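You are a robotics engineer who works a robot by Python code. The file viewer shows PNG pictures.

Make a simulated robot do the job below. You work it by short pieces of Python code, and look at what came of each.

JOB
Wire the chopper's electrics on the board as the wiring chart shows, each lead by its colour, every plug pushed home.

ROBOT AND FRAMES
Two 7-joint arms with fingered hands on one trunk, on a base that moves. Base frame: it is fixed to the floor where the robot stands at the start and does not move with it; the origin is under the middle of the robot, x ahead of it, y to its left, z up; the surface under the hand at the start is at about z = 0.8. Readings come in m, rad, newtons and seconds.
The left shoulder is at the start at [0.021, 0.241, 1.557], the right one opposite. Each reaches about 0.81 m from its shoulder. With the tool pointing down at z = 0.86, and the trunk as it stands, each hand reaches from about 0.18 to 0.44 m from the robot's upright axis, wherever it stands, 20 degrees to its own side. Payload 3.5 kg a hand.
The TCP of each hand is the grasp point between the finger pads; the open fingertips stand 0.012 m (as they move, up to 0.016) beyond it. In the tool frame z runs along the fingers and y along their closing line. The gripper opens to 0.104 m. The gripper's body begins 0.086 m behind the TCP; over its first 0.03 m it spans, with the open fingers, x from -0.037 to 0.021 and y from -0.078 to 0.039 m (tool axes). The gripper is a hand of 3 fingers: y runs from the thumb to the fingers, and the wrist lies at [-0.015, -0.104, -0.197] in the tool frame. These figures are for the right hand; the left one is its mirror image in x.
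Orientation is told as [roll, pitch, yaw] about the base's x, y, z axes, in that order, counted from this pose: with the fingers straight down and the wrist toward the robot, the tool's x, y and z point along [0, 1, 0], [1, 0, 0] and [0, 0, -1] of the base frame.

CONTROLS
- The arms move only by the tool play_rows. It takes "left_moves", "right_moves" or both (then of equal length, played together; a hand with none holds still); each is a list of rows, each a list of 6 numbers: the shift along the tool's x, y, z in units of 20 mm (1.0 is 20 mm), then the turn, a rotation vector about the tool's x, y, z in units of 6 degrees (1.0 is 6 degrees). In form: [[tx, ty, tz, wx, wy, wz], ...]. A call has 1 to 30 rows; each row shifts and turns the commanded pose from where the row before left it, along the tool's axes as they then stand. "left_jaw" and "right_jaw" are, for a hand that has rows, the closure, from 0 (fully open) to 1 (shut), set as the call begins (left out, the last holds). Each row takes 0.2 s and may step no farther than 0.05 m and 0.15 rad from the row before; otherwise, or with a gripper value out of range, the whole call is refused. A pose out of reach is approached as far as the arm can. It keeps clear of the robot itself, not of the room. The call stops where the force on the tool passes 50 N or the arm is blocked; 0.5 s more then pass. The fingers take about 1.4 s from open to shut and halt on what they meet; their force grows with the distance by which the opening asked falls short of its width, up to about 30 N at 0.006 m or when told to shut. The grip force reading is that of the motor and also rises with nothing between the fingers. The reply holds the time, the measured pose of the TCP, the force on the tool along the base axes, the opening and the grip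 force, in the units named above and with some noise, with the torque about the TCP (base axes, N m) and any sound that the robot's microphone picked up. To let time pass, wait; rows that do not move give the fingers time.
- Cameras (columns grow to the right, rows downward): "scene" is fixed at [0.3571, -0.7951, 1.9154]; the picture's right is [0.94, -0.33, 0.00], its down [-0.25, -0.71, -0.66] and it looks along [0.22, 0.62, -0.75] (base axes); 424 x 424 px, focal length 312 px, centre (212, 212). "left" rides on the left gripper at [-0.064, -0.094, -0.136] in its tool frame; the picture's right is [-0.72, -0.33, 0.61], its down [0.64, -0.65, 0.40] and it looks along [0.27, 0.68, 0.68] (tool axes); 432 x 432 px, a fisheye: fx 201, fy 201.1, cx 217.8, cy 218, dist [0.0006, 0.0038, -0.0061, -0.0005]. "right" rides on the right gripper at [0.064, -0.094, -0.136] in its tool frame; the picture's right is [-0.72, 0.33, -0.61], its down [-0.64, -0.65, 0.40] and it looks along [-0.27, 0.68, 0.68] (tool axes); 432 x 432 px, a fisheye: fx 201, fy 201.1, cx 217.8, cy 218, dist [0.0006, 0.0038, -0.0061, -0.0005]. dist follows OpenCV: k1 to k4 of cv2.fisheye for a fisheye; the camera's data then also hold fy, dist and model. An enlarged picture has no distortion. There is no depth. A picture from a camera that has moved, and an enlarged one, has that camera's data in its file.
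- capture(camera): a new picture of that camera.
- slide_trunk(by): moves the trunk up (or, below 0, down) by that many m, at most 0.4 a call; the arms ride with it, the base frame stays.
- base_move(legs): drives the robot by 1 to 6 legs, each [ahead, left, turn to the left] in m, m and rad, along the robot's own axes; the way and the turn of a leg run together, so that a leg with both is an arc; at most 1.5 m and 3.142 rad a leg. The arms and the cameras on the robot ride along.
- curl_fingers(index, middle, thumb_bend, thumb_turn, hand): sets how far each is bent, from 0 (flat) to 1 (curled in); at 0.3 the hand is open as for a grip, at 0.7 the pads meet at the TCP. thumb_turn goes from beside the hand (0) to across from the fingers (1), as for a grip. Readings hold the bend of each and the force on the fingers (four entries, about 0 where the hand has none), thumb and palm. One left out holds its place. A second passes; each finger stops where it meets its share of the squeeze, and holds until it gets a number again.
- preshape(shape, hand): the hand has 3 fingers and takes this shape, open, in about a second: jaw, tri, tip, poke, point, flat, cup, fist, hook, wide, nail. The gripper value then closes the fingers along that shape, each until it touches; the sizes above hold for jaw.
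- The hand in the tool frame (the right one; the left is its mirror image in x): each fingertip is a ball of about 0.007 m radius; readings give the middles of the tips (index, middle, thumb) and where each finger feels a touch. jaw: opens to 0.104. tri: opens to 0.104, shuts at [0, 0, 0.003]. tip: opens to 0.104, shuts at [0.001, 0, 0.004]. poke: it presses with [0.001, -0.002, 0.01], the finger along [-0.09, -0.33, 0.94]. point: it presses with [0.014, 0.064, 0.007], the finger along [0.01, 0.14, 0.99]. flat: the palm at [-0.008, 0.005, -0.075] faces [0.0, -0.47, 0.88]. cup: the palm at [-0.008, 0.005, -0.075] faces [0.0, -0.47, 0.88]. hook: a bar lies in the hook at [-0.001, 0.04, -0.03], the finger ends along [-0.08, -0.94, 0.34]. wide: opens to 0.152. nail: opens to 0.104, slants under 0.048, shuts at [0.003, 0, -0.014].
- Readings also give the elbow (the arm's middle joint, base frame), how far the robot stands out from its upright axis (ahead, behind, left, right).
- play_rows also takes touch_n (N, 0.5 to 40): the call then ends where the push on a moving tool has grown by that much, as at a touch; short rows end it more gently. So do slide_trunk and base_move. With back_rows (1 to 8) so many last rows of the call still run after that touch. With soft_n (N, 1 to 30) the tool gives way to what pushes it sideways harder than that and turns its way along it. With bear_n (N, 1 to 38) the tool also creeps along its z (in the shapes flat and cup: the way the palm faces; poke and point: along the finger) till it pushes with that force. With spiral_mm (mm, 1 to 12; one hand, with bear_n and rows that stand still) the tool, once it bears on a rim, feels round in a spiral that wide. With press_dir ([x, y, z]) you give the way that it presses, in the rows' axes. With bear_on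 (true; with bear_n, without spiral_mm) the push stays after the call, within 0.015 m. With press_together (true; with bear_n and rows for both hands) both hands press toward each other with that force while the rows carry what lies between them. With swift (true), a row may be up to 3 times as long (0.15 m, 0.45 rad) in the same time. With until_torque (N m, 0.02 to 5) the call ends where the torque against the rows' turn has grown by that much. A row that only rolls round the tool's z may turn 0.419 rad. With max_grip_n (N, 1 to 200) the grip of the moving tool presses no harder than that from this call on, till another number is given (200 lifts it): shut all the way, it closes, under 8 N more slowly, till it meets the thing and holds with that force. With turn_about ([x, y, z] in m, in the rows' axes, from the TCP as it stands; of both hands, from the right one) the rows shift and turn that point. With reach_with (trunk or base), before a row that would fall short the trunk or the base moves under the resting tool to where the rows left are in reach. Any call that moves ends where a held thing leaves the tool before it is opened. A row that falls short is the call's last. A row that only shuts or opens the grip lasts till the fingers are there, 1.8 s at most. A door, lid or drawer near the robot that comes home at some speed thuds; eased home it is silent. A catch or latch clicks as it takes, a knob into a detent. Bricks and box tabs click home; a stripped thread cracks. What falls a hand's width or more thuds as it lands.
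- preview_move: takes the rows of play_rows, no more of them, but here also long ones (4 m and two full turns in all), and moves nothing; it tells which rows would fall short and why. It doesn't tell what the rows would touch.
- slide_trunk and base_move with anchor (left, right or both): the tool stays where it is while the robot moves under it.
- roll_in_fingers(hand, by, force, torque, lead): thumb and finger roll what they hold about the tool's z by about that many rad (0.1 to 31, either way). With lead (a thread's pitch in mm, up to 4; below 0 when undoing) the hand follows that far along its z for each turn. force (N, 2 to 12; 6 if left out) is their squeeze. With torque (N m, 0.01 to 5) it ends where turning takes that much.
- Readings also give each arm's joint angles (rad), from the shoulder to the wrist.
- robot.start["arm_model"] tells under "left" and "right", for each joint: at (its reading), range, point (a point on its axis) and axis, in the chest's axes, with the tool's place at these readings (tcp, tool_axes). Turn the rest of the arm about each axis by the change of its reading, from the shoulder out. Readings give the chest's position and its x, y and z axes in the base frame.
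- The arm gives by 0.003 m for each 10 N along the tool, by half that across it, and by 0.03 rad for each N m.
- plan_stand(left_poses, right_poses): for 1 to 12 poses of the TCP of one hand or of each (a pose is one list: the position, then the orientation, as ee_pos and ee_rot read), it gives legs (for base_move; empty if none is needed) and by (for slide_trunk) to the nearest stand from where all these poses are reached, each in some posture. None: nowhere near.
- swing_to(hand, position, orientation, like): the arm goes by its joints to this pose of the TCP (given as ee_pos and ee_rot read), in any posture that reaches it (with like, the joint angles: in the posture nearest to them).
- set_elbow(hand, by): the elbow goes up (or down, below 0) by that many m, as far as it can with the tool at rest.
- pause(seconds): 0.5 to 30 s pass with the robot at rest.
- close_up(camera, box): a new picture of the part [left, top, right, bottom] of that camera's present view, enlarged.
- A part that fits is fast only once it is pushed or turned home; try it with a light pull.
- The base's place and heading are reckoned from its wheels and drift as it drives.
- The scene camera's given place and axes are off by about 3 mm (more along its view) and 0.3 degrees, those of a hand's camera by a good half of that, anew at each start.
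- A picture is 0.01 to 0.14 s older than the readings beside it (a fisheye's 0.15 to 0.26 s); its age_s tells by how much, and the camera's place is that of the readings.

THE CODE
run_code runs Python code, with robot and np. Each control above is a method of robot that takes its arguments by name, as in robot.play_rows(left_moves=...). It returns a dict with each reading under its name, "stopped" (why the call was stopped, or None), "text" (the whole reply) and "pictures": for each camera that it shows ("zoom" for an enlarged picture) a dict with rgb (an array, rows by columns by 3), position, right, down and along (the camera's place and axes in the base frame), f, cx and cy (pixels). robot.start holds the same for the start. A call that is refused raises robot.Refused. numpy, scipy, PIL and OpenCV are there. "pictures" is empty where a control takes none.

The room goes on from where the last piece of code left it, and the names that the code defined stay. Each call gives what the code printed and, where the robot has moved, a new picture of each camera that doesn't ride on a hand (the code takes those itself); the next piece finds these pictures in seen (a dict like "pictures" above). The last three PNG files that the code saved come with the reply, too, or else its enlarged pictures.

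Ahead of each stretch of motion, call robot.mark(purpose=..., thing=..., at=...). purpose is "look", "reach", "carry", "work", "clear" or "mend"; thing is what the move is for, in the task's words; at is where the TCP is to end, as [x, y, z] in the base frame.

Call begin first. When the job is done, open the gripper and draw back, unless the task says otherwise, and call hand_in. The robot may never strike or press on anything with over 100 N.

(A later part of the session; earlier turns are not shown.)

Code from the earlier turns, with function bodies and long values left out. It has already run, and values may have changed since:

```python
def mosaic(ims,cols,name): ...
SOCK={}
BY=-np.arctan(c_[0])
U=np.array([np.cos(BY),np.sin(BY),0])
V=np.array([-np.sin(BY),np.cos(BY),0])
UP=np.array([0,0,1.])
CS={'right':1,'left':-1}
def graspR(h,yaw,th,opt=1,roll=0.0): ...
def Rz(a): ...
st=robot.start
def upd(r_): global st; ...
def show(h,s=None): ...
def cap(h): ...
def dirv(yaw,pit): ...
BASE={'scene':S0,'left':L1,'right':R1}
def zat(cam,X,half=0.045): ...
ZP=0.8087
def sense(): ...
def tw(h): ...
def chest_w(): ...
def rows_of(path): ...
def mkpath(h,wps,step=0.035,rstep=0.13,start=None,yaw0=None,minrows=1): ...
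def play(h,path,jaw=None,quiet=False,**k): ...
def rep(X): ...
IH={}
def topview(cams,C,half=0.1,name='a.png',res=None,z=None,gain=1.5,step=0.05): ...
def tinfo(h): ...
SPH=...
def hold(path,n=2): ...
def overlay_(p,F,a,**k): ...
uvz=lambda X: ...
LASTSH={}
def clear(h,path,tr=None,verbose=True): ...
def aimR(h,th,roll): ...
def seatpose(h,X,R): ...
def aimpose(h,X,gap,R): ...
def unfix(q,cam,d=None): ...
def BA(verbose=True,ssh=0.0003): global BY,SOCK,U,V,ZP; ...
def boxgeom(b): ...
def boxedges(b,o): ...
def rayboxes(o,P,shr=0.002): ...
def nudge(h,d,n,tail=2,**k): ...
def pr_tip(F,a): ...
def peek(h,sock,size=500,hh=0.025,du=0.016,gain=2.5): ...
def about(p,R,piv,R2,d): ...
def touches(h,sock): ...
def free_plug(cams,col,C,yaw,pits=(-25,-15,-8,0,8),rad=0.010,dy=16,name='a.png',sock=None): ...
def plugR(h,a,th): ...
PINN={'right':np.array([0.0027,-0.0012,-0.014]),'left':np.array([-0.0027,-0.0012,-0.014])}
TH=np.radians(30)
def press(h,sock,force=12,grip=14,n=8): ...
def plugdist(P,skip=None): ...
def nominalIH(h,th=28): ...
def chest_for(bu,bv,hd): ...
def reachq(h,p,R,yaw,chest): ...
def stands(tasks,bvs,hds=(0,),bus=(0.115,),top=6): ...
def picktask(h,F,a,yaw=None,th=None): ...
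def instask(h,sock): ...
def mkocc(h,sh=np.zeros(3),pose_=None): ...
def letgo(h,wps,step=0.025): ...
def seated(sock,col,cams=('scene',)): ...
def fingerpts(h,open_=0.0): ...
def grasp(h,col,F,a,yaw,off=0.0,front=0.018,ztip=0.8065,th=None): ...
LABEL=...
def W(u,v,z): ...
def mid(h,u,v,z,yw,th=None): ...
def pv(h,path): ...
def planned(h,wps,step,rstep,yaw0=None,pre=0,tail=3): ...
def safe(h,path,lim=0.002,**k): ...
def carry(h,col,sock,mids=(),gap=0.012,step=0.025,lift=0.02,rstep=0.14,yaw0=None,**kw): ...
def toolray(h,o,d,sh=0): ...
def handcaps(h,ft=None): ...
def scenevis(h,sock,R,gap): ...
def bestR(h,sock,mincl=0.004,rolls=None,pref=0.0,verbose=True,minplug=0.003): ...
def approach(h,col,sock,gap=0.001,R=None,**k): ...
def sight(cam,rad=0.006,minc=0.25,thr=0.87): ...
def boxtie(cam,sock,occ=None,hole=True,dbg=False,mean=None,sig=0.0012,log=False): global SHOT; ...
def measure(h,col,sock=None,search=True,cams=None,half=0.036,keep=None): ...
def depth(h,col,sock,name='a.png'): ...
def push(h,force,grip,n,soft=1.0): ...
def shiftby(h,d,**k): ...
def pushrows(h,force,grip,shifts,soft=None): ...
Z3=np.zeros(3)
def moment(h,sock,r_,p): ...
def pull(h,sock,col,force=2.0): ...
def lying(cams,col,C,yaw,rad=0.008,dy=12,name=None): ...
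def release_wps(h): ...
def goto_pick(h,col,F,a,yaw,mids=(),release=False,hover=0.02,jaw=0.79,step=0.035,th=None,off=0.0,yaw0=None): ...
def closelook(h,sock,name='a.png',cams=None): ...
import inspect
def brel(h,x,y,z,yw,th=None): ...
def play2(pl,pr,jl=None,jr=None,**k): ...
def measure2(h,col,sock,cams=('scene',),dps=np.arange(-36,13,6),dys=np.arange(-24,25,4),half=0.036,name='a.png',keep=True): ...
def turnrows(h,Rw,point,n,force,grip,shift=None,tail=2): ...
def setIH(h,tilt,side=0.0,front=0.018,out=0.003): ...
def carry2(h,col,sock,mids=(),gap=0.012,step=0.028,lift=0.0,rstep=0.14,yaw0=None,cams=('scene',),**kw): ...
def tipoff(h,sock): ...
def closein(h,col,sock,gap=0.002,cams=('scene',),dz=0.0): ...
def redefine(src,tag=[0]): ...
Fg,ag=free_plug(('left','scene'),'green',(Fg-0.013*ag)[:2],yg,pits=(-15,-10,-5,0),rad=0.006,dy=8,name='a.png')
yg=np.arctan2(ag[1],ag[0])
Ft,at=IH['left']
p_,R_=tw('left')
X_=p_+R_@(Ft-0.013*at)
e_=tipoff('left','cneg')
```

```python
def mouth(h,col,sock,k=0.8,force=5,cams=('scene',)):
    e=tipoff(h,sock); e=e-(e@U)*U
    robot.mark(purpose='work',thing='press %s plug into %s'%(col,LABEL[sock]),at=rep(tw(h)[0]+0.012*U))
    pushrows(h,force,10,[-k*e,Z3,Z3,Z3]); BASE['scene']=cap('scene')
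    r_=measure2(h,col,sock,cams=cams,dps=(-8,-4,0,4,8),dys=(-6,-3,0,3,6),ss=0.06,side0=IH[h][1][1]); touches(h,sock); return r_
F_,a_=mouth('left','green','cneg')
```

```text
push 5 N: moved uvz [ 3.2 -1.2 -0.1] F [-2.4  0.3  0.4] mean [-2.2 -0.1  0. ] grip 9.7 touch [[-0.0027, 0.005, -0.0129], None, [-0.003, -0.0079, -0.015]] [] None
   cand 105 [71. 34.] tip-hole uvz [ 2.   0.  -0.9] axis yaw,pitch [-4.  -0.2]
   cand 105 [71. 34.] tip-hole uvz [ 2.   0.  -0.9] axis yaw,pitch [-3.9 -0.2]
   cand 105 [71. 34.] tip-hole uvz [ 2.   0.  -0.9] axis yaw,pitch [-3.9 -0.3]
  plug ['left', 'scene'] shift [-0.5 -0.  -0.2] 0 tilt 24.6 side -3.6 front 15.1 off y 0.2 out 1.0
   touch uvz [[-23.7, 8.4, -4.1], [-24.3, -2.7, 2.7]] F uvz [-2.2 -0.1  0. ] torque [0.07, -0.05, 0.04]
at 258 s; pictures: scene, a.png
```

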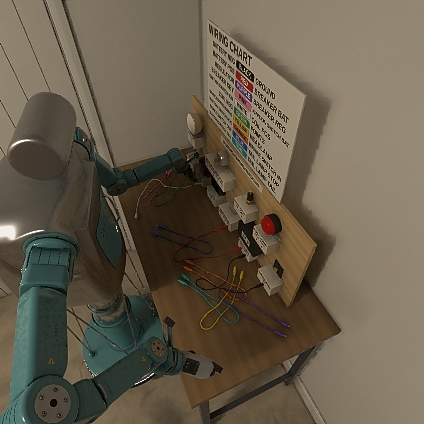

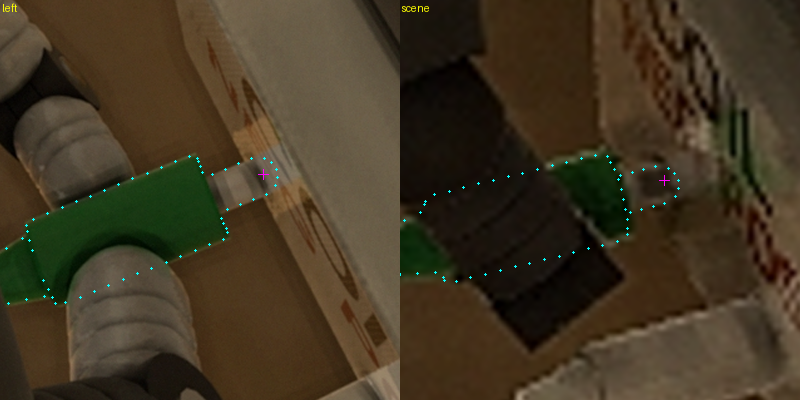

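```python
def home(h,col,sock,a,k=0.8,up=0.003,dv=0.0,force=20,n=5):
    yw=np.arctan2(a@V,a@U); ok=turnrows(h,Rz(-k*yw),SOCK[sock]-LASTSH[h],n,force,26,shift=up*UP+dv*V)
    BASE['scene']=cap('scene'); depth(h,col,sock); touches(h,sock)
    if ok: pull(h,sock,col)
    return ok
ok=home('left','green','cneg',a_,dv=-0.001)
```

```text
turned [0.3 0.4 3.5] F [-14.3   0.2  -2.7] grip 25.9 ['heard: snap'] None
  gap 0.0 mm, aside 0.0, angle 3, score 59 | pinch uvz [-16.1   1.8   1.1]
   touch uvz [[-13.9, 8.0, -2.2], [-16.2, -3.9, 2.9]] F uvz [-13.   -0.   -1.7] torque [0.0, -0.17, 0.08]
  pull: F 7.6 moved mm -4.5 [] None
at 261 s; pictures: scene, a.png
```

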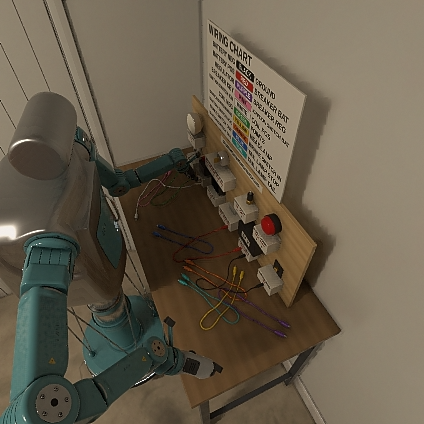

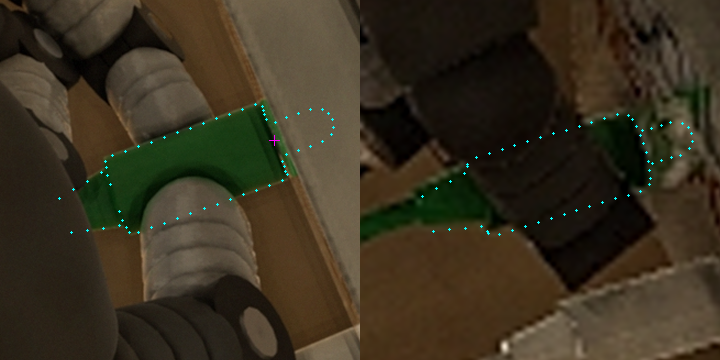

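```python
BASE['scene']=cap('scene')
topview(('scene',),(0.5,0.35),0.18,name='b.png',gain=2.0)
topview(('scene',),(0.55,0.47),0.06,name='c.png',gain=2.0,step=0.025)
mosaic(seated('cneg','green'),1,'a.png')
```

```text
gap mm cneg [('scene', -1.0, 17)]
at 261 s; pictures: b.png, c.png, a.png
```

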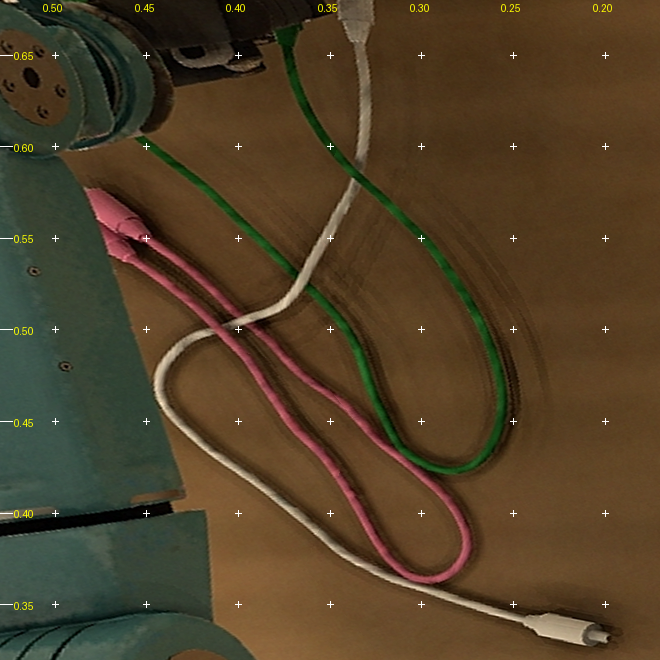

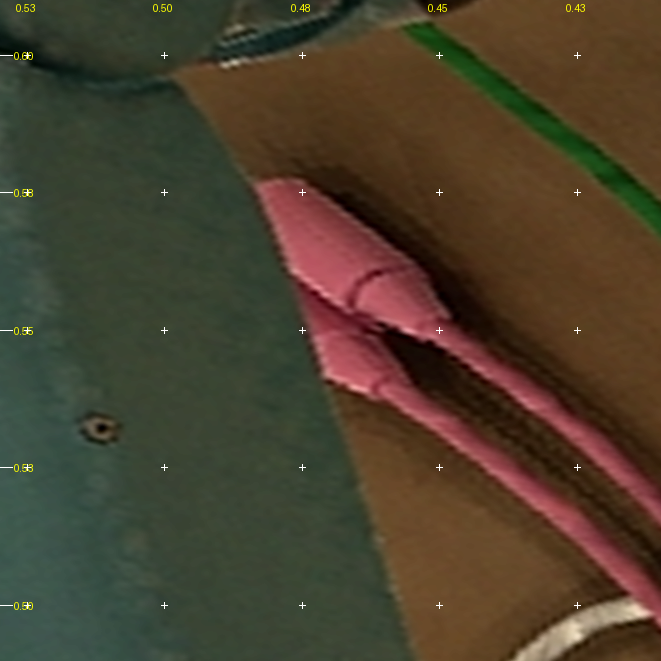

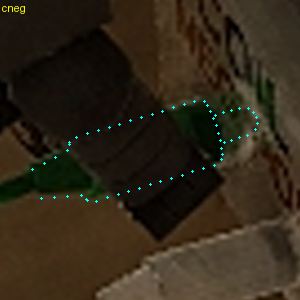

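```python
AM=robot.start['arm_model']['left']; print([j['range'] for j in (AM['joints'] if 'joints' in AM else AM) if isinstance(j,dict)] if True else '')
nominalIH('left')
for yw in (53,40,25,10,0):
    y_=np.radians(yw); tk=picktask('left',np.array([0.545,0.47,ZP]),dirv(y_,0),y_)
    r_=reachq('left',tk[1],tk[2],y_,chest_w()); print(yw,round(r_[0],2),r_[1].round(2),np.round(uvz(r_[2][3]),2),np.round(uvz(r_[2][5]),2))
    print('    ',robot.preview_move(left_moves=rows_of([tw('left'),(tk[1]+0.03*UP,tk[2])]))['text'].split('\n')[0][:200])
y_=np.radians(53); tk=picktask('left',np.array([0.565,0.48,ZP]),dirv(y_,0),y_)
_=stands([tk,instask('left','bkey')],np.arange(-0.25,0.2,0.05),hds=(-0.28,0,0.28),top=8)
_=stands([tk],np.arange(-0.25,0.2,0.05),hds=(-0.28,0,0.28),top=5)
nominalIH('right'); tk=picktask('right',np.array([0.565,0.48,ZP]),dirv(y_,0),y_)
_=stands([tk],np.arange(0.0,0.31,0.05),hds=(0,0.28,0.5,0.7),top=5)
```

```text
[]
53 0.42 [ 0.22  0.25  0.38  1.2  -0.64 -1.52  2.46] [0.31 0.2  1.02] [0.57 0.26 0.96]
     every row is in reach
40 0.5 [ 0.07  0.3   0.32  1.36 -0.53 -1.42  2.35] [0.27 0.23 1.01] [0.54 0.27 0.96]
     every row is in reach
25 0.56 [-0.1   0.39  0.27  1.48 -0.4  -1.27  2.24] [0.23 0.26 1.02] [0.5  0.29 0.96]
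     every row is in reach
10 0.59 [-0.25  0.49  0.25  1.53 -0.26 -1.06  2.15] [0.2  0.29 1.04] [0.47 0.31 0.96]
     every row is in reach
0 0.59 [-0.34  0.57  0.24  1.54 -0.18 -0.9   2.08] [0.19 0.32 1.06] [0.45 0.33 0.96]
     every row is in reach
  bkey: hand tilt 28 roll 24 clearance 0.0136 to plugs 0.0039 plug pitch 0.0 scene sees 1.00
   (0.115, np.float64(-0.1), -0.28, [0.36, 0.32], [[0.33, 0.2, 1.03], [0.33, 0.06, 1.02]])
   (0.115, np.float64(-0.15), -0.28, [0.28, 0.39], [[0.35, 0.18, 1.05], [0.32, 0.03, 1.01]])
   (0.115, np.float64(-0.05), -0.28, [0.4, 0.24], [[0.33, 0.22, 1.02], [0.34, 0.08, 1.03]])
   (0.115, np.float64(-0.0), -0.28, [0.39, 0.17], [[0.32, 0.24, 1.01], [0.35, 0.1, 1.05]])
   (0.115, np.float64(-0.2), -0.28, [0.16, 0.46], [[0.37, 0.15, 1.07], [0.31, 0.01, 1.01]])
   (0.115, np.float64(-0.1), 0, [0.13, 0.17], [[0.35, 0.21, 1.07], [0.33, 0.06, 1.06]])
   (0.115, np.float64(0.05), -0.28, [0.34, 0.09], [[0.32, 0.27, 1.01], [0.37, 0.12, 1.08]])
   (0.115, np.float64(-0.05), 0, [0.2, 0.07], [[0.34, 0.23, 1.06], [0.34, 0.08, 1.09]])
   (0.115, np.float64(-0.05), -0.28, [0.4], [[0.33, 0.22, 1.02]])
   (0.115, np.float64(-0.0), -0.28, [0.39], [[0.32, 0.24, 1.01]])
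   (0.115, np.float64(-0.1), -0.28, [0.36], [[0.33, 0.2, 1.03]])
   (0.115, np.float64(0.05), -0.28, [0.34], [[0.32, 0.27, 1.01]])
   (0.115, np.float64(0.1), -0.28, [0.29], [[0.32, 0.29, 1.01]])
   (0.115, np.float64(0.3), 0.7, [0.37], [[0.3, 0.17, 1.0]])
   (0.115, np.float64(0.25), 0.7, [0.3], [[0.32, 0.16, 1.01]])
   (0.115, np.float64(0.3), 0.5, [0.29], [[0.29, 0.18, 1.01]])
   (0.115, np.float64(0.2), 0.7, [0.22], [[0.34, 0.16, 1.02]])
   (0.115, np.float64(0.25), 0.5, [0.2], [[0.31, 0.17, 1.02]])
at 261 s; pictures: scene
```

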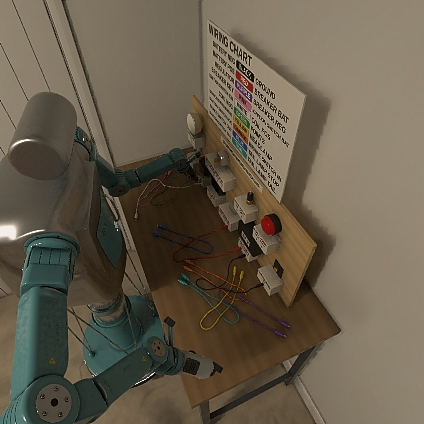

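```python
def plugclear(h,path,skip=None,start=0):
    SP=SPH*[CS[h],1,1,1]; m=9; w=None
    tips=np.array([[0.002*CS[h],0.019,-0.014,0.008],[0.002*CS[h],-0.019,-0.015,0.008]]); SP=np.r_[SP,tips]
    for i,(p,R) in enumerate(path):
        if i<start: continue
        d=plugdist(p+SP[:,:3]@R.T,skip)-SP[:,3]
        if d.min()<m: m=d.min(); w=(i,int(d.argmin()))
    print('   to seated plugs %.4f'%m,w); return m
yp=np.radians(55); ap=dirv(yp,0); Rp=graspR('left',yp,TH)
G_=np.array([0.540,0.460,ZP])-0.006*ap+0.012*Rp[:,1]; pg=G_-Rp@PINN['left']
path=planned('left',release_wps('left')+[mid('left',0.59,0.31,0.905,15),(pg+0.05*UP,Rp,yp),(pg+0.025*UP,Rp,yp)],0.03,0.14,BY,pre=1)
clear('left',path); plugclear('left',path,start=5); print(len(path))
clear('left',[(pg,Rp)]*2); plugclear('left',[(pg,Rp)])
```

```text
clear {'table': 0.022, 'board': 0.014, 'cam': 0.041, 'wall': 0.132, 'knob': 0.229, 'ik': 0.0, 'margin': 0.362} end q [ 0.43 -0.04  0.91  1.31 -1.1  -1.3   2.15]
   to seated plugs 0.0629 (12, 5)
17
clear {'table': -0.003, 'board': 0.074, 'cam': 0.062, 'wall': 0.132, 'knob': 0.253, 'ik': 0.0, 'margin': 0.52} end q [ 0.3   0.12  0.63  1.2  -0.86 -1.42  2.35]
   to seated plugs 0.0642 (0, 9)
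at 261 s; pictures: scene
```

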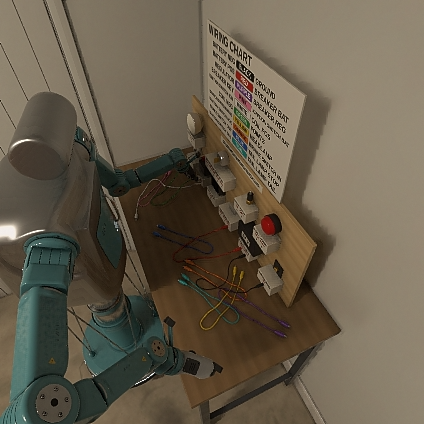

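```python
robot.mark(purpose='clear',thing='green lead',at=rep(tw('left')[0]-0.026*U+0.022*UP))
robot.mark(purpose='reach',thing='pink lead',at=rep(pg))
safe('left',path,jaw=0.79); BASE['scene']=cap('scene')
topview(('left','scene'),(0.545,0.46),0.05,name='b.png',gain=1.8,step=0.025,z=ZP)
Fp1,ap1,yp1=lying(('left',),'pink',(0.553,0.479),yp,rad=0.004,name='a.png')
Fp2,ap2,yp2=lying(('left',),'pink',(0.566,0.469),yp,rad=0.004,name='c.png')
print(seated('cneg','green') and None)
```

```text
clear {'table': 0.022, 'board': 0.014, 'cam': 0.041, 'wall': 0.132, 'knob': 0.229, 'ik': 0.0, 'margin': 0.362} end q [ 0.43 -0.04  0.91  1.31 -1.1  -1.3   2.15]
t 266.1 stopped None | pos [0.5276 0.4665 0.8176] rot [-0.517 -0.001  2.526] F [0.6, 0.2, 0.3] w 0.0217 grip 0.1 [0.0, 0.0, 0.0, 0.0, 0.1, 0.0]
   left joints allow a turn about the tool's z of: [6.283, -3.142]
   err mm [-2.6  2.1  0.7] deg [-0.35  0.36 -0.03] q [0.206, 0.255, 0.424, 1.304, -0.632, -1.602, 2.395]
  lying pink ('left',) (0.57, [0.75]) F [0.5601 0.4849 0.8061] yaw 53.7
  lying pink ('left',) (0.67, [0.9]) F [0.5726 0.4774 0.8087] yaw 53.3
  gap mm cneg [('scene', -1.0, 46)]
None
at 266 s; pictures: scene, b.png, a.png, c.png
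```

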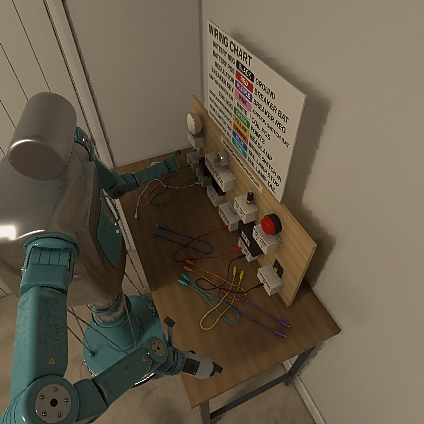

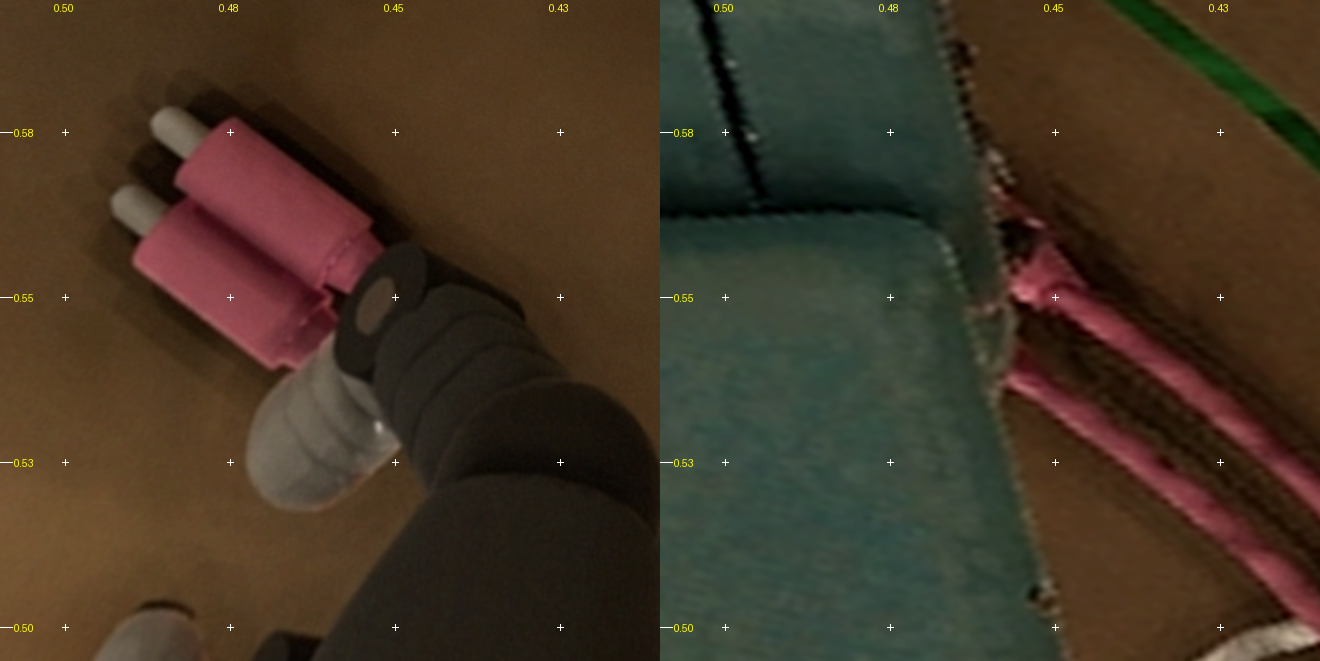

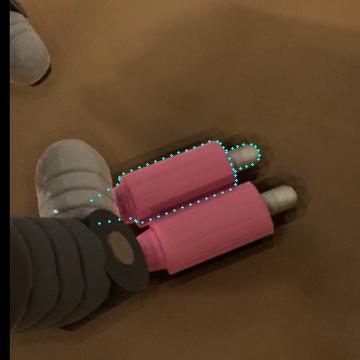

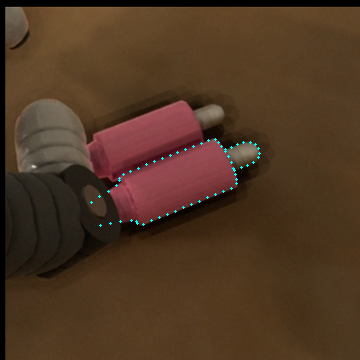

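```python
yp=yp1; ap=dirv(yp,0); Rp=graspR('left',yp,TH); ly=Rp[:,1]
far=np.array([0.5716,0.4781,ZP]); s_=(far-Fp1)@ly; print('spacing',s_)
# jaw 0.88 -> about 12 mm opening, tips at about +-0.0135
thumb_t=np.array([-0.003,-0.0138,-0.015])
Tt=Fp1-0.042*ap+0.5*s_*ly; Tt[2]=0.8075; pg=Tt-Rp@thumb_t
p_,R_=tw('left')
robot.mark(purpose='reach',thing='pink lead, to part its two plugs',at=rep(pg))
path=hold(mkpath('left',[(pg+0.015*UP,Rp,yp),(pg+0.007*UP,Rp,yp)],step=0.006,yaw0=yp),3)
play('left',path,jaw=0.88); tinfo('left')
p_,R_=tw('left'); th_=p_+R_@np.array(st['left_fingertips'][2]); print('thumb rel',[(th_-Fp1)@ap,(th_-Fp1)@ly,th_[2]])
topview(('left',),(0.545,0.46),0.05,name='b.png',gain=1.8,step=0.025,z=ZP)
Fp1b,_,_=lying(('left',),'pink',(Fp1-0.013*ap)[:2],yp,rad=0.004,name='a.png')
```

```text
spacing -0.013251882339361021
t 267.9 stopped None | pos [0.5338 0.4557 0.7999] rot [-0.529  0.003  2.506] F [-0.6, 0.3, -0.2] w 0.0121 grip 0.0 [0.0, 0.1, 0.1, 0.0, 0.0, 0.1]
   left joints allow a turn about the tool's z of: [6.283, -2.967]
   err mm [-0.9 -2.4 -0.6] deg [ 0.08 -0.18  0.13] q [0.216, 0.234, 0.4, 1.243, -0.654, -1.546, 2.449]
   tips [-0.0034, 0.0143, -0.0122] [-0.0025, -0.0144, -0.0146] touch None forces [0.0, 0.1, 0.1, 0.0, 0.0, 0.1] mean [0.15, 0.18, 0.01]
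thumb rel [np.float64(-0.04473248121537627), np.float64(-0.007865676331966163), np.float64(0.8132992012060939)]
  lying pink ('left',) (0.61, [0.68]) F [0.5604 0.4838 0.8061] yaw 54.0
at 268 s; pictures: scene, b.png, a.png
```

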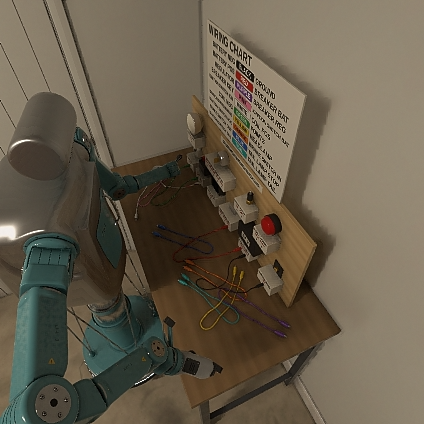

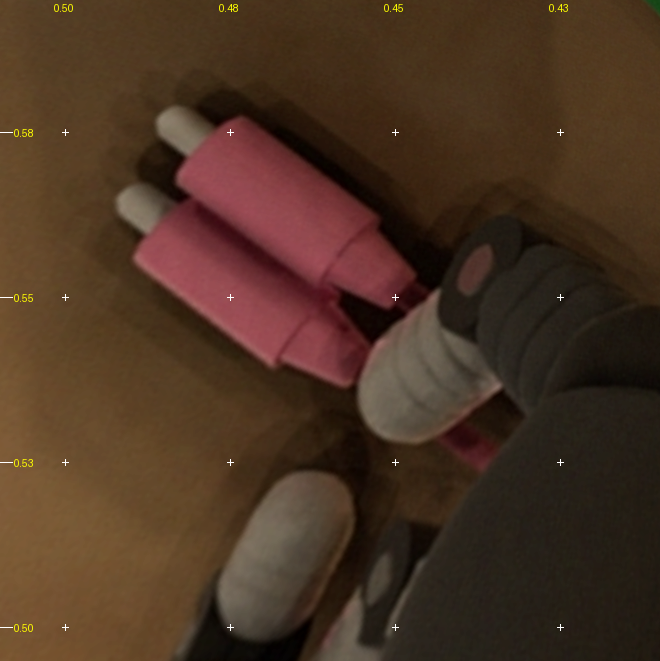

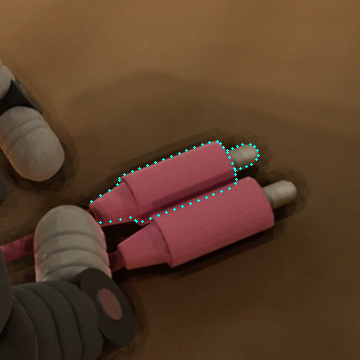

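```python
p_,R_=tw('left'); d_=0.0015*ap+0.0005*ly-0.006*UP
play('left',[(p_,R_),(p_+d_*0.55,R_),(p_+d_,R_),(p_+d_,R_)],quiet=True); tinfo('left'); print(st['left_ft_force'])
p_,R_=tw('left')
upd(robot.play_rows(left_moves=[[0]*6]*3,left_jaw=1.0,max_grip_n=4,bear_n=2,press_dir=[float(x) for x in R_.T@(-UP)])); sense(); tinfo('left'); show('left')
p_,R_=tw('left'); th_=p_+R_@np.array(st['left_fingertips'][2]); print('thumb rel',[(th_-Fp1)@ap,(th_-Fp1)@ly,th_[2]])
topview(('left',),(0.545,0.46),0.05,name='b.png',gain=1.8,step=0.025,z=ZP)
```

```text
tips [-0.0034, 0.0143, -0.0122] [-0.0029, -0.0133, -0.0163] touch None forces [0.1, 0.0, 0.1, 0.0, 0.1, 0.0] mean None
[-0.1, -0.7, 3.4]
   tips [-0.004, 0.0046, -0.0134] [-0.0032, -0.0101, -0.0152] touch [[-0.0076, -0.001, -0.0056], None, [-0.0095, -0.005, -0.0072]] forces [0.7, 0.0, 0.0, 0.0, 0.7, 0.0] mean [0.48, -0.6, 1.34]
t 270.5 stopped None | pos [0.5337 0.4569 0.7957] rot [-0.526  0.001  2.507] F [0.0, -0.2, 1.3] w 0.0 grip 3.1 [0.7, 0.0, 0.0, 0.0, 0.7, 0.0]
   left joints allow a turn about the tool's z of: [6.283, -2.967]
thumb rel [np.float64(-0.04114340316071164), np.float64(-0.003995278768892331), np.float64(0.8097005753039577)]
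at 271 s; pictures: scene, b.png
```

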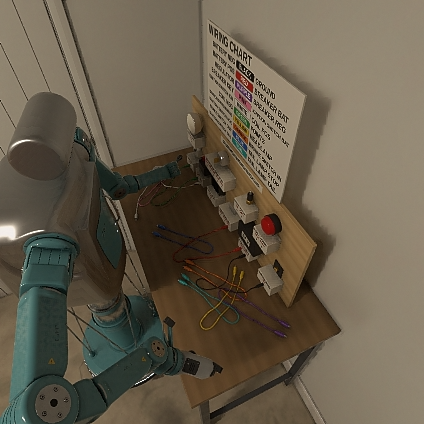

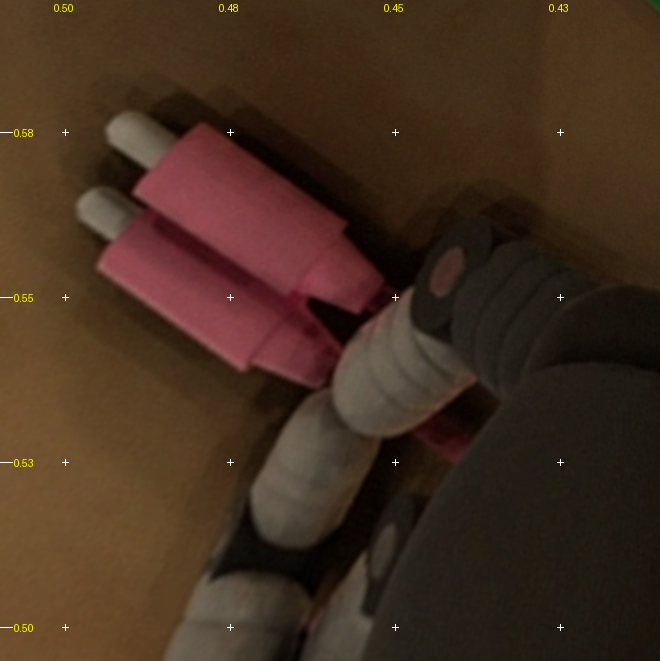

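```python
p_,R_=tw('left'); 
robot.mark(purpose='carry',thing='one pink plug, aside from the other',at=rep(p_+0.04*ly))
R2=Rz(np.radians(-6))@R_
pts=[(0,0,0),(0.001,0.003,0),(0.006,0.005,0.1),(0.015,0.005,0.3),(0.025,0.005,0.6),(0.034,0.004,0.85),(0.04,0.002,1),(0.04,0.002,1),(0.04,0.002,1)]
play('left',[(p_+a1*ly+a2*UP-0.15*a1*ap,Rz(np.radians(-6*a3))@R_) for a1,a2,a3 in pts]); tinfo('left')
BASE['scene']=cap('scene')
topview(('left','scene'),(0.535,0.47),0.06,name='b.png',gain=1.8,step=0.025,z=ZP)
```

```text
t 272.2 stopped None | pos [0.4969 0.4765 0.7964] rot [-0.531  0.     2.407] F [0.6, 0.8, 0.2] w 0.0 grip 3.7 [0.3, 0.1, 0.1, 0.0, 0.8, 0.1]
   left joints allow a turn about the tool's z of: [3.316, -3.142]
   err mm [-1.6 -0.4 -0.3] deg [ 0.15 -0.07  0.35] q [0.044, 0.239, 0.447, 1.4, -0.59, -1.464, 2.356]
   tips [-0.004, 0.0046, -0.0134] [-0.0034, -0.0087, -0.0151] touch [[-0.0078, -0.0012, -0.0073], None, [-0.0079, -0.0045, -0.0083]] forces [0.3, 0.1, 0.1, 0.0, 0.8, 0.1] mean [0.23, 0.3, 0.26]
at 272 s; pictures: scene, b.png
```

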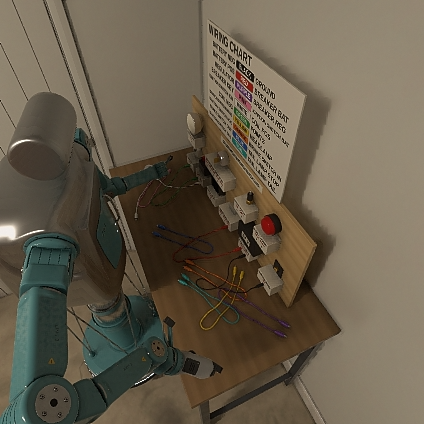

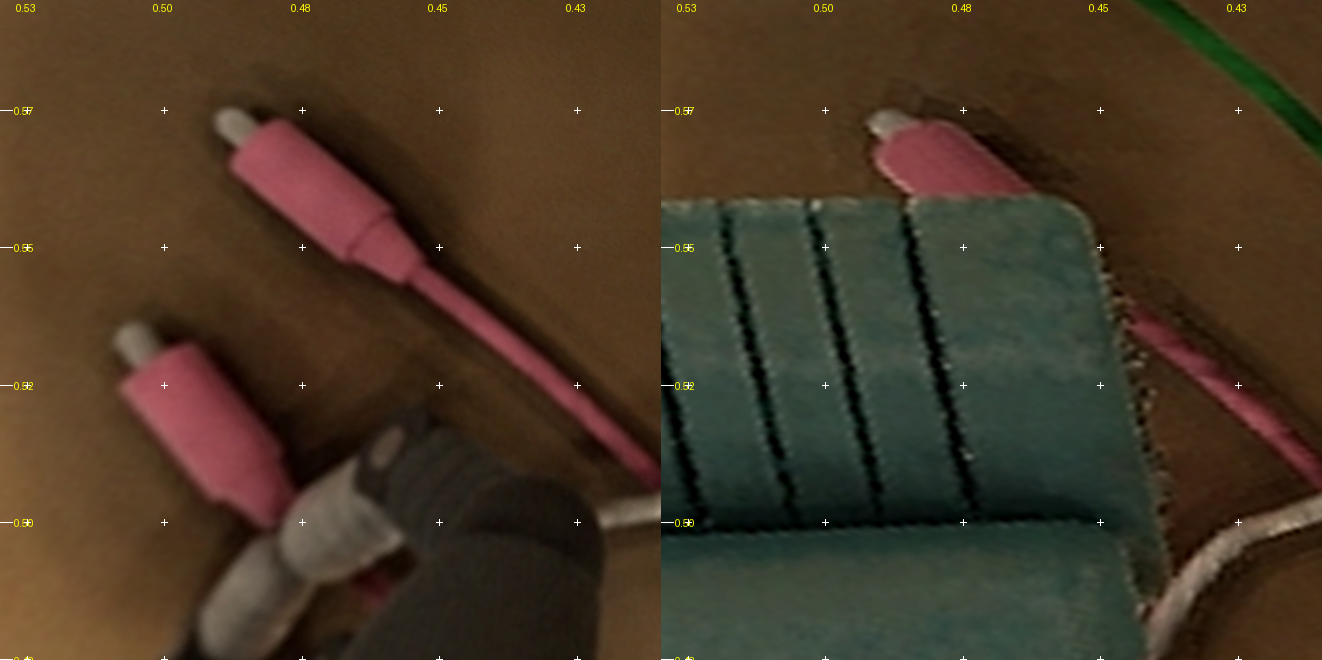

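```python
p_,R_=tw('left'); y_=np.radians(44); a_=dirv(y_,0); R2=graspR('left',y_,TH)
robot.mark(purpose='reach',thing='pink lead',at=rep(p_+0.022*a_))
path=[(p_,R_),(p_+0.001*UP,R_),(p_+0.004*UP+0.001*a_,R_),(p_+0.007*UP+0.006*a_,R2),(p_+0.009*UP+0.012*a_,R2)]
play('left',hold(path,2),jaw=0.79); tinfo('left')
Fp1,ap1,yp1=lying(('left',),'pink',(0.518,0.493),np.radians(42),rad=0.010,dy=16,name='a.png')
topview(('left',),(0.535,0.47),0.06,name='b.png',gain=1.8,step=0.025,z=ZP)
```

```text
t 273.5 stopped None | pos [0.5069 0.4841 0.8053] rot [-0.524  0.     2.335] F [0.0, 0.0, 0.1] w 0.0222 grip 0.1 [0.0, 0.0, 0.0, 0.1, 0.0, 0.1]
   left joints allow a turn about the tool's z of: [3.142, -3.142]
   err mm [-0.1 -1.4  0.2] deg [-0.   -0.01  0.01] q [0.033, 0.267, 0.449, 1.424, -0.553, -1.436, 2.285]
   tips [-0.0021, 0.0182, -0.0139] [-0.0015, -0.0195, -0.0155] touch None forces [0.0, 0.0, 0.0, 0.1, 0.0, 0.1] mean [-0.4, -0.11, -0.41]
  lying pink ('left',) (0.8, [0.68]) F [0.5292 0.4994 0.8061] yaw 42.4
at 274 s; pictures: scene, a.png, b.png
```

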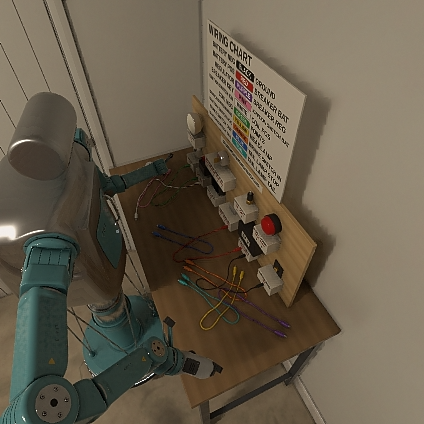

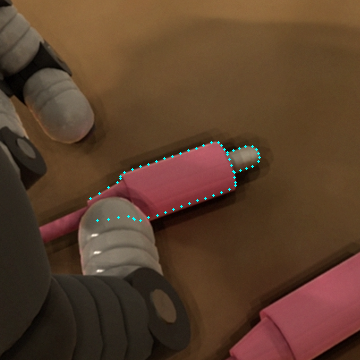

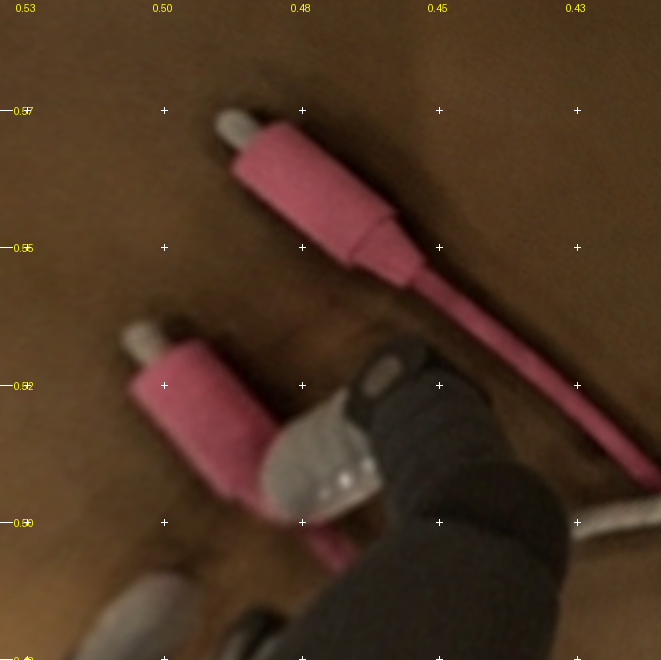

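```python
src_=inspect.getsource(grasp).replace("ztip=0.8065,th=None)","ztip=0.8065,th=None,low=False)").replace("    play(h,hold(mkpath","    if low: wps=wps[1:]\n    play(h,hold(mkpath").replace("step=0.006),1)","step=0.006,yaw0=yaw),1)").replace("return measure(h,col,cams=())","return measure(h,col,cams=(),search=False)")
redefine(src_)
src_=inspect.getsource(measure).replace("(a@R[:,1])/0.08]","(a@R[:,1])/0.03]"); redefine(src_)
def liftoff(h,col,sock,H=0.018):
    robot.mark(purpose='carry',thing='%s lead to %s'%(col,LABEL[sock]),at=rep(SOCK[sock]-0.03*U))
    p,R=tw(h); play(h,[(p,R),(p+0.22*H*UP,R),(p+0.58*H*UP,R),(p+H*UP,R)],jaw=1.0,max_grip_n=12,quiet=True); tinfo(h)
grasp('left','pink',Fp1,ap1,yp1,off=0.003,front=0.0195,low=True,ztip=0.807)
```

```text
down: err [1.3 1.5 0.9] F [-0.2, 0.0, -0.1] [0.0, 0.0, 0.0, 0.1, 0.4, 0.0] tips z [0.8074, 0.8085]
   tips [-0.0037, 0.0093, -0.0141] [-0.0026, -0.0127, -0.0154] touch [[-0.0019, 0.0075, -0.0136], None, [-0.001, -0.009, -0.0142]] forces [5.3, 0.0, 0.0, 0.1, 5.9, 0.0] mean [-0.49, -0.45, 3.69]
  closed: w 0.0092 tips z [0.8082, 0.8087]
  plug ['left'] [76] shift [0. 0. 0.] 0 tip(tool) [-25.6  -2.7  -0.3] own-only [-25.6  -2.7  -0.3] tilt 31.1 side 0.2 front 16.2 off y -0.3 out 1.2 F z 0.8073
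at 277 s; pictures: scene, a.png
```

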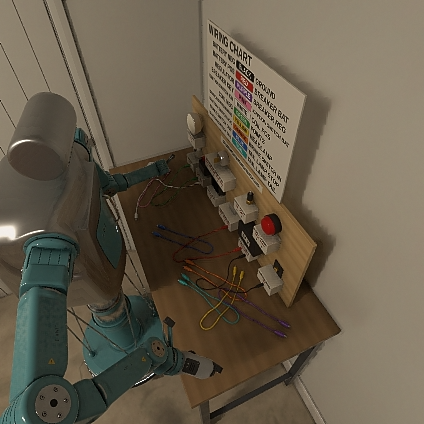

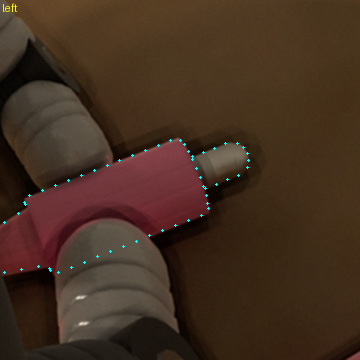

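```python
def midr(h,u,v,z,yw,th,ro): return (W(u,v,z),graspR(h,np.radians(yw),np.radians(th),roll=CS[h]*np.radians(ro)),np.radians(yw))
src_=inspect.getsource(carry2).replace("safe(h,path);","safe(h,path,jaw=1.0,max_grip_n=12);"); redefine(src_)
setIH('left',26,0,0.0165,0.0025)
carry2('left','pink','bkey',lift=0.022,mids=[mid('left',0.535,0.35,0.88,28),mid('left',0.54,0.15,0.89,5,np.radians(27)),midr('left',0.60,-0.015,0.885,3,26,18)],rolls=np.arange(10,41,2),yaw0=yp1,step=0.03);
topview(('scene',),(0.5,0.25),0.25,name='b.png',gain=2.0)
```

```text
bkey: hand tilt 26 roll 22 clearance 0.0113 to plugs 0.0032 plug pitch -0.0 scene sees 0.93
clear {'table': -0.001, 'board': 0.034, 'cam': 0.037, 'wall': 0.093, 'knob': 0.224, 'ik': 0.0, 'margin': 0.209} end q [ 0.37 -0.14 -0.25  1.41 -0.49 -1.56  2.27]
t 282.2 stopped None | pos [0.6635 0.0071 0.8456] rot [-0.455  0.387  1.64 ] F [-0.1, 0.7, -0.5] w 0.0058 grip 11.8 [10.2, 0.0, 0.1, 0.0, 9.7, 0.0]
   left joints allow a turn about the tool's z of: [6.283, -1.745]
   err mm [-1.2 -0.9 -0.3] deg [-0.04 -0.02 -0.25] q [0.401, -0.031, -0.387, 1.41, -0.356, -1.6, 2.377]
   tips [-0.0051, 0.0091, -0.0128] [-0.0032, -0.0137, -0.0149] touch [[-0.0054, 0.0044, -0.0111], None, [-0.0041, -0.0075, -0.0113]] forces [10.2, 0.0, 0.1, 0.0, 9.7, 0.0] mean [0.22, -0.1, -0.19]
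   cand 114 [80. 34.] tip-hole uvz [-13.   -2.1  -1. ] axis yaw,pitch [-2.7  2.1]
   cand 114 [80. 34.] tip-hole uvz [-13.   -2.1  -1. ] axis yaw,pitch [-2.7  2. ]
   cand 112 [77. 36.] tip-hole uvz [-12.9  -2.3  -0.4] axis yaw,pitch [-3.8  6.2]
  plug ['left', 'scene'] shift [-0.8  0.6 -0.7] 3 tilt 25.0 side -3.1 front 16.5 off y -0.1 out 3.1
at 283 s; pictures: scene, a.png, b.png
```

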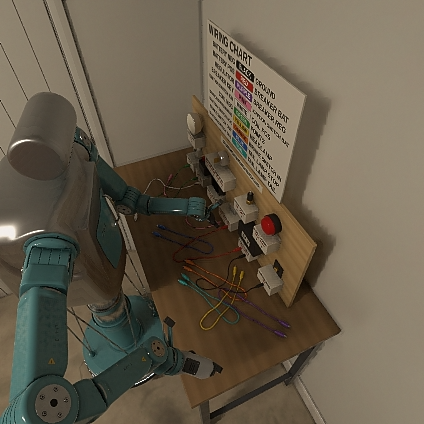

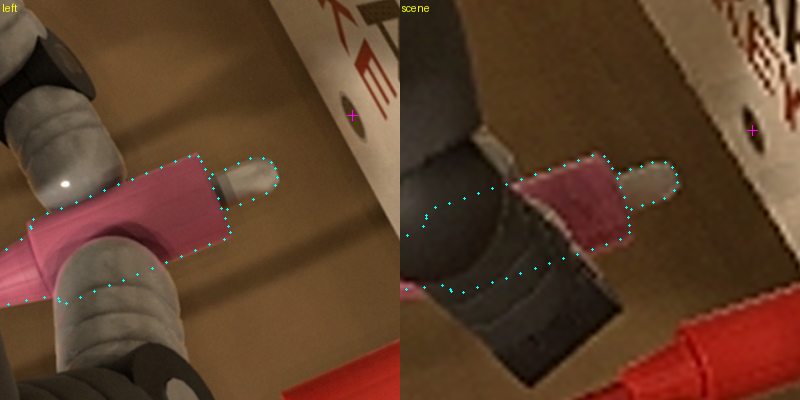

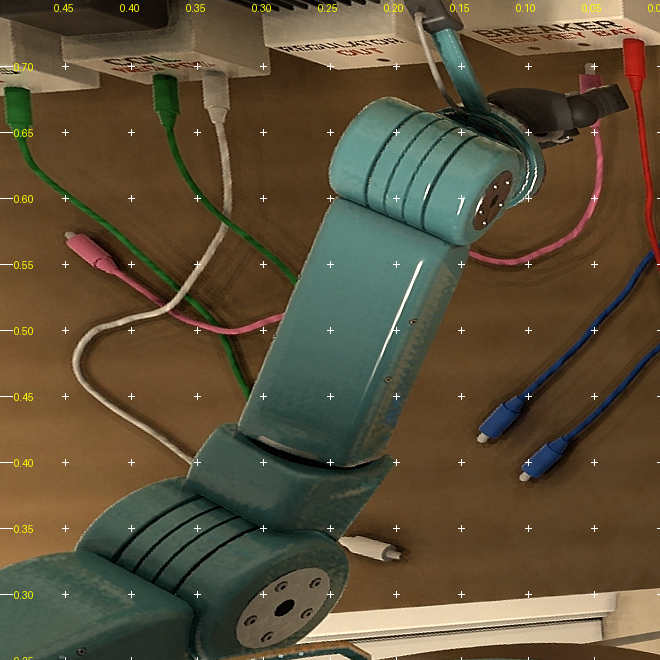

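```python
def tomouth(h,col,sock,cams=('scene',)):
    F,a=closein(h,col,sock,cams=cams); e=uvz(tipoff(h,sock))
    if np.hypot(e[1],e[2])>0.0025: print('  off by',np.round(e*1e3,1)); return F,a,False
    F,a=mouth(h,col,sock,cams=cams); e=uvz(tipoff(h,sock)); return F,a,e[0]>0.0012
src_=inspect.getsource(closein).replace("dys=(-6,-3,0,3,6))","dys=(-6,-3,0,3,6),ss=0.05,side0=IH[h][1][1])"); redefine(src_)
F_,a_,inm=tomouth('left','pink','bkey'); print(inm)
```

```text
cand 117 [82. 35.] tip-hole uvz [-2.5  0.8 -1.3] axis yaw,pitch [-3.4  5.4]
   cand 116 [82. 35.] tip-hole uvz [-2.5  0.8 -1.3] axis yaw,pitch [-3.3  5.2]
   cand 116 [82. 35.] tip-hole uvz [-2.5  0.8 -1.3] axis yaw,pitch [-3.3  5.3]
  plug ['left', 'scene'] shift [-0.5  0.7 -0.4] 1 tilt 22.2 side -4.8 front 16.6 off y 0.6 out 3.5
  push 5 N: moved uvz [ 3.9 -0.3  1.1] F [-4.7 -0.3  0.2] mean [-2.2  0.3 -0. ] grip 10.3 touch [[-0.0037, 0.0052, -0.0121], None, [-0.0025, -0.008, -0.0117]] [] None
   cand 102 [75. 30.] tip-hole uvz [ 0.7  3.4 -2.9] axis yaw,pitch [ 3.3 -0.2]
   cand 102 [75. 30.] tip-hole uvz [ 0.8  3.3 -2.7] axis yaw,pitch [3.2 0.2]
   cand 102 [75. 30.] tip-hole uvz [ 0.7  3.4 -2.9] axis yaw,pitch [ 3.2 -0.2]
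  plug ['left', 'scene'] shift [-0.9  0.5 -0.2] 0 tilt 24.8 side 3.2 front 16.7 off y 0.3 out 3.9
   touch uvz [[-25.6, 9.8, -3.9], [-26.5, -2.8, 0.2]] F uvz [-2.2  0.3 -0. ] torque [0.0, -0.09, 0.03]
False
at 285 s; pictures: scene, a.png
```

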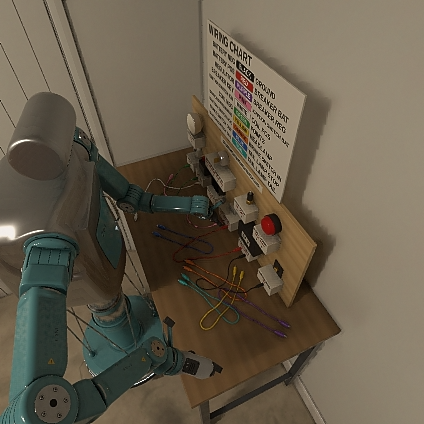

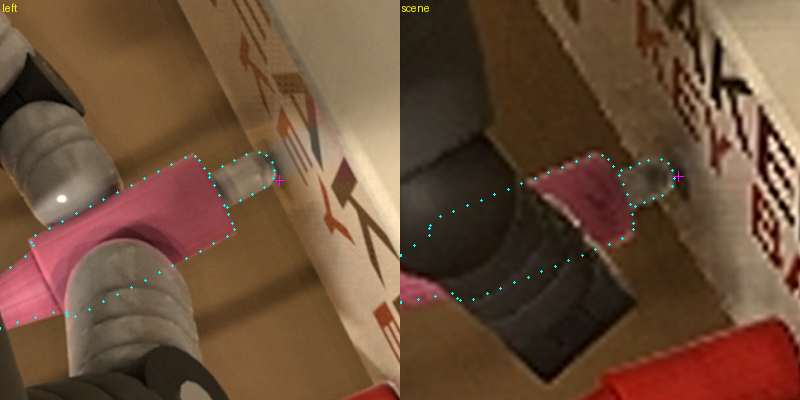

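```python
closelook('left','bkey'); print(st['left_ft_force'],st['left_wrist_torque'])
```

```text
[-4.7, -0.7, 0.2] [0.0, -0.09, 0.03]
at 285 s; pictures: a.png
```

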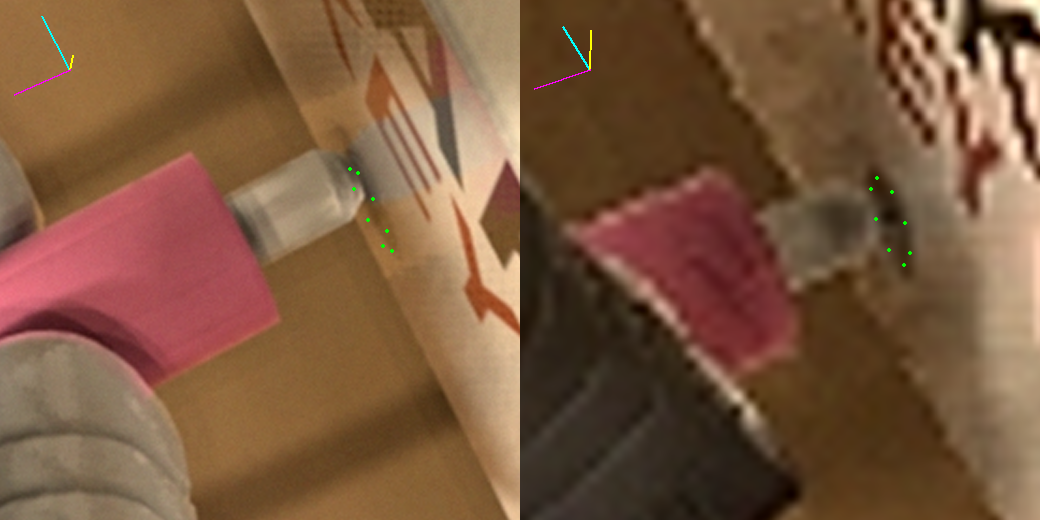

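```python
d_=-0.001*V+0.0009*UP
pushrows('left',2,10,[d_-0.0008*U,d_,d_,Z3,Z3]); BASE['scene']=cap('scene')
F_,a_=measure2('left','pink','bkey',dps=(-8,-4,0,4,8),dys=(-9,-6,-3,0,3,6),ss=0.08); touches('left','bkey'); closelook('left','bkey',name='b.png')
```

```text
push 2 N: moved uvz [-1.2 -4.2  2.2] F [-2.1 -0.2 -0.7] mean [-1.7  0.6 -0.6] grip 10.2 touch [[-0.0046, 0.0039, -0.0112], None, [-0.0042, -0.0086, -0.0114]] [] None
   cand 101 [75. 27.] tip-hole uvz [ 0.9 -0.   0.1] axis yaw,pitch [ 3.9 -1.4]
   cand 101 [75. 27.] tip-hole uvz [ 0.9 -0.   0.2] axis yaw,pitch [ 3.9 -1.3]
   cand 101 [75. 27.] tip-hole uvz [ 0.9 -0.1  0.3] axis yaw,pitch [ 3.9 -1.4]
  plug ['left', 'scene'] shift [0.5 1.7 0.4] 1 tilt 25.7 side 4.3 front 16.2 off y -0.4 out 3.8
   touch uvz [[-24.1, 5.4, -0.9], [-24.6, -6.2, 3.7]] F uvz [-1.7  0.6 -0.6] torque [-0.05, 0.01, 0.01]
at 286 s; pictures: scene, a.png, b.png
```

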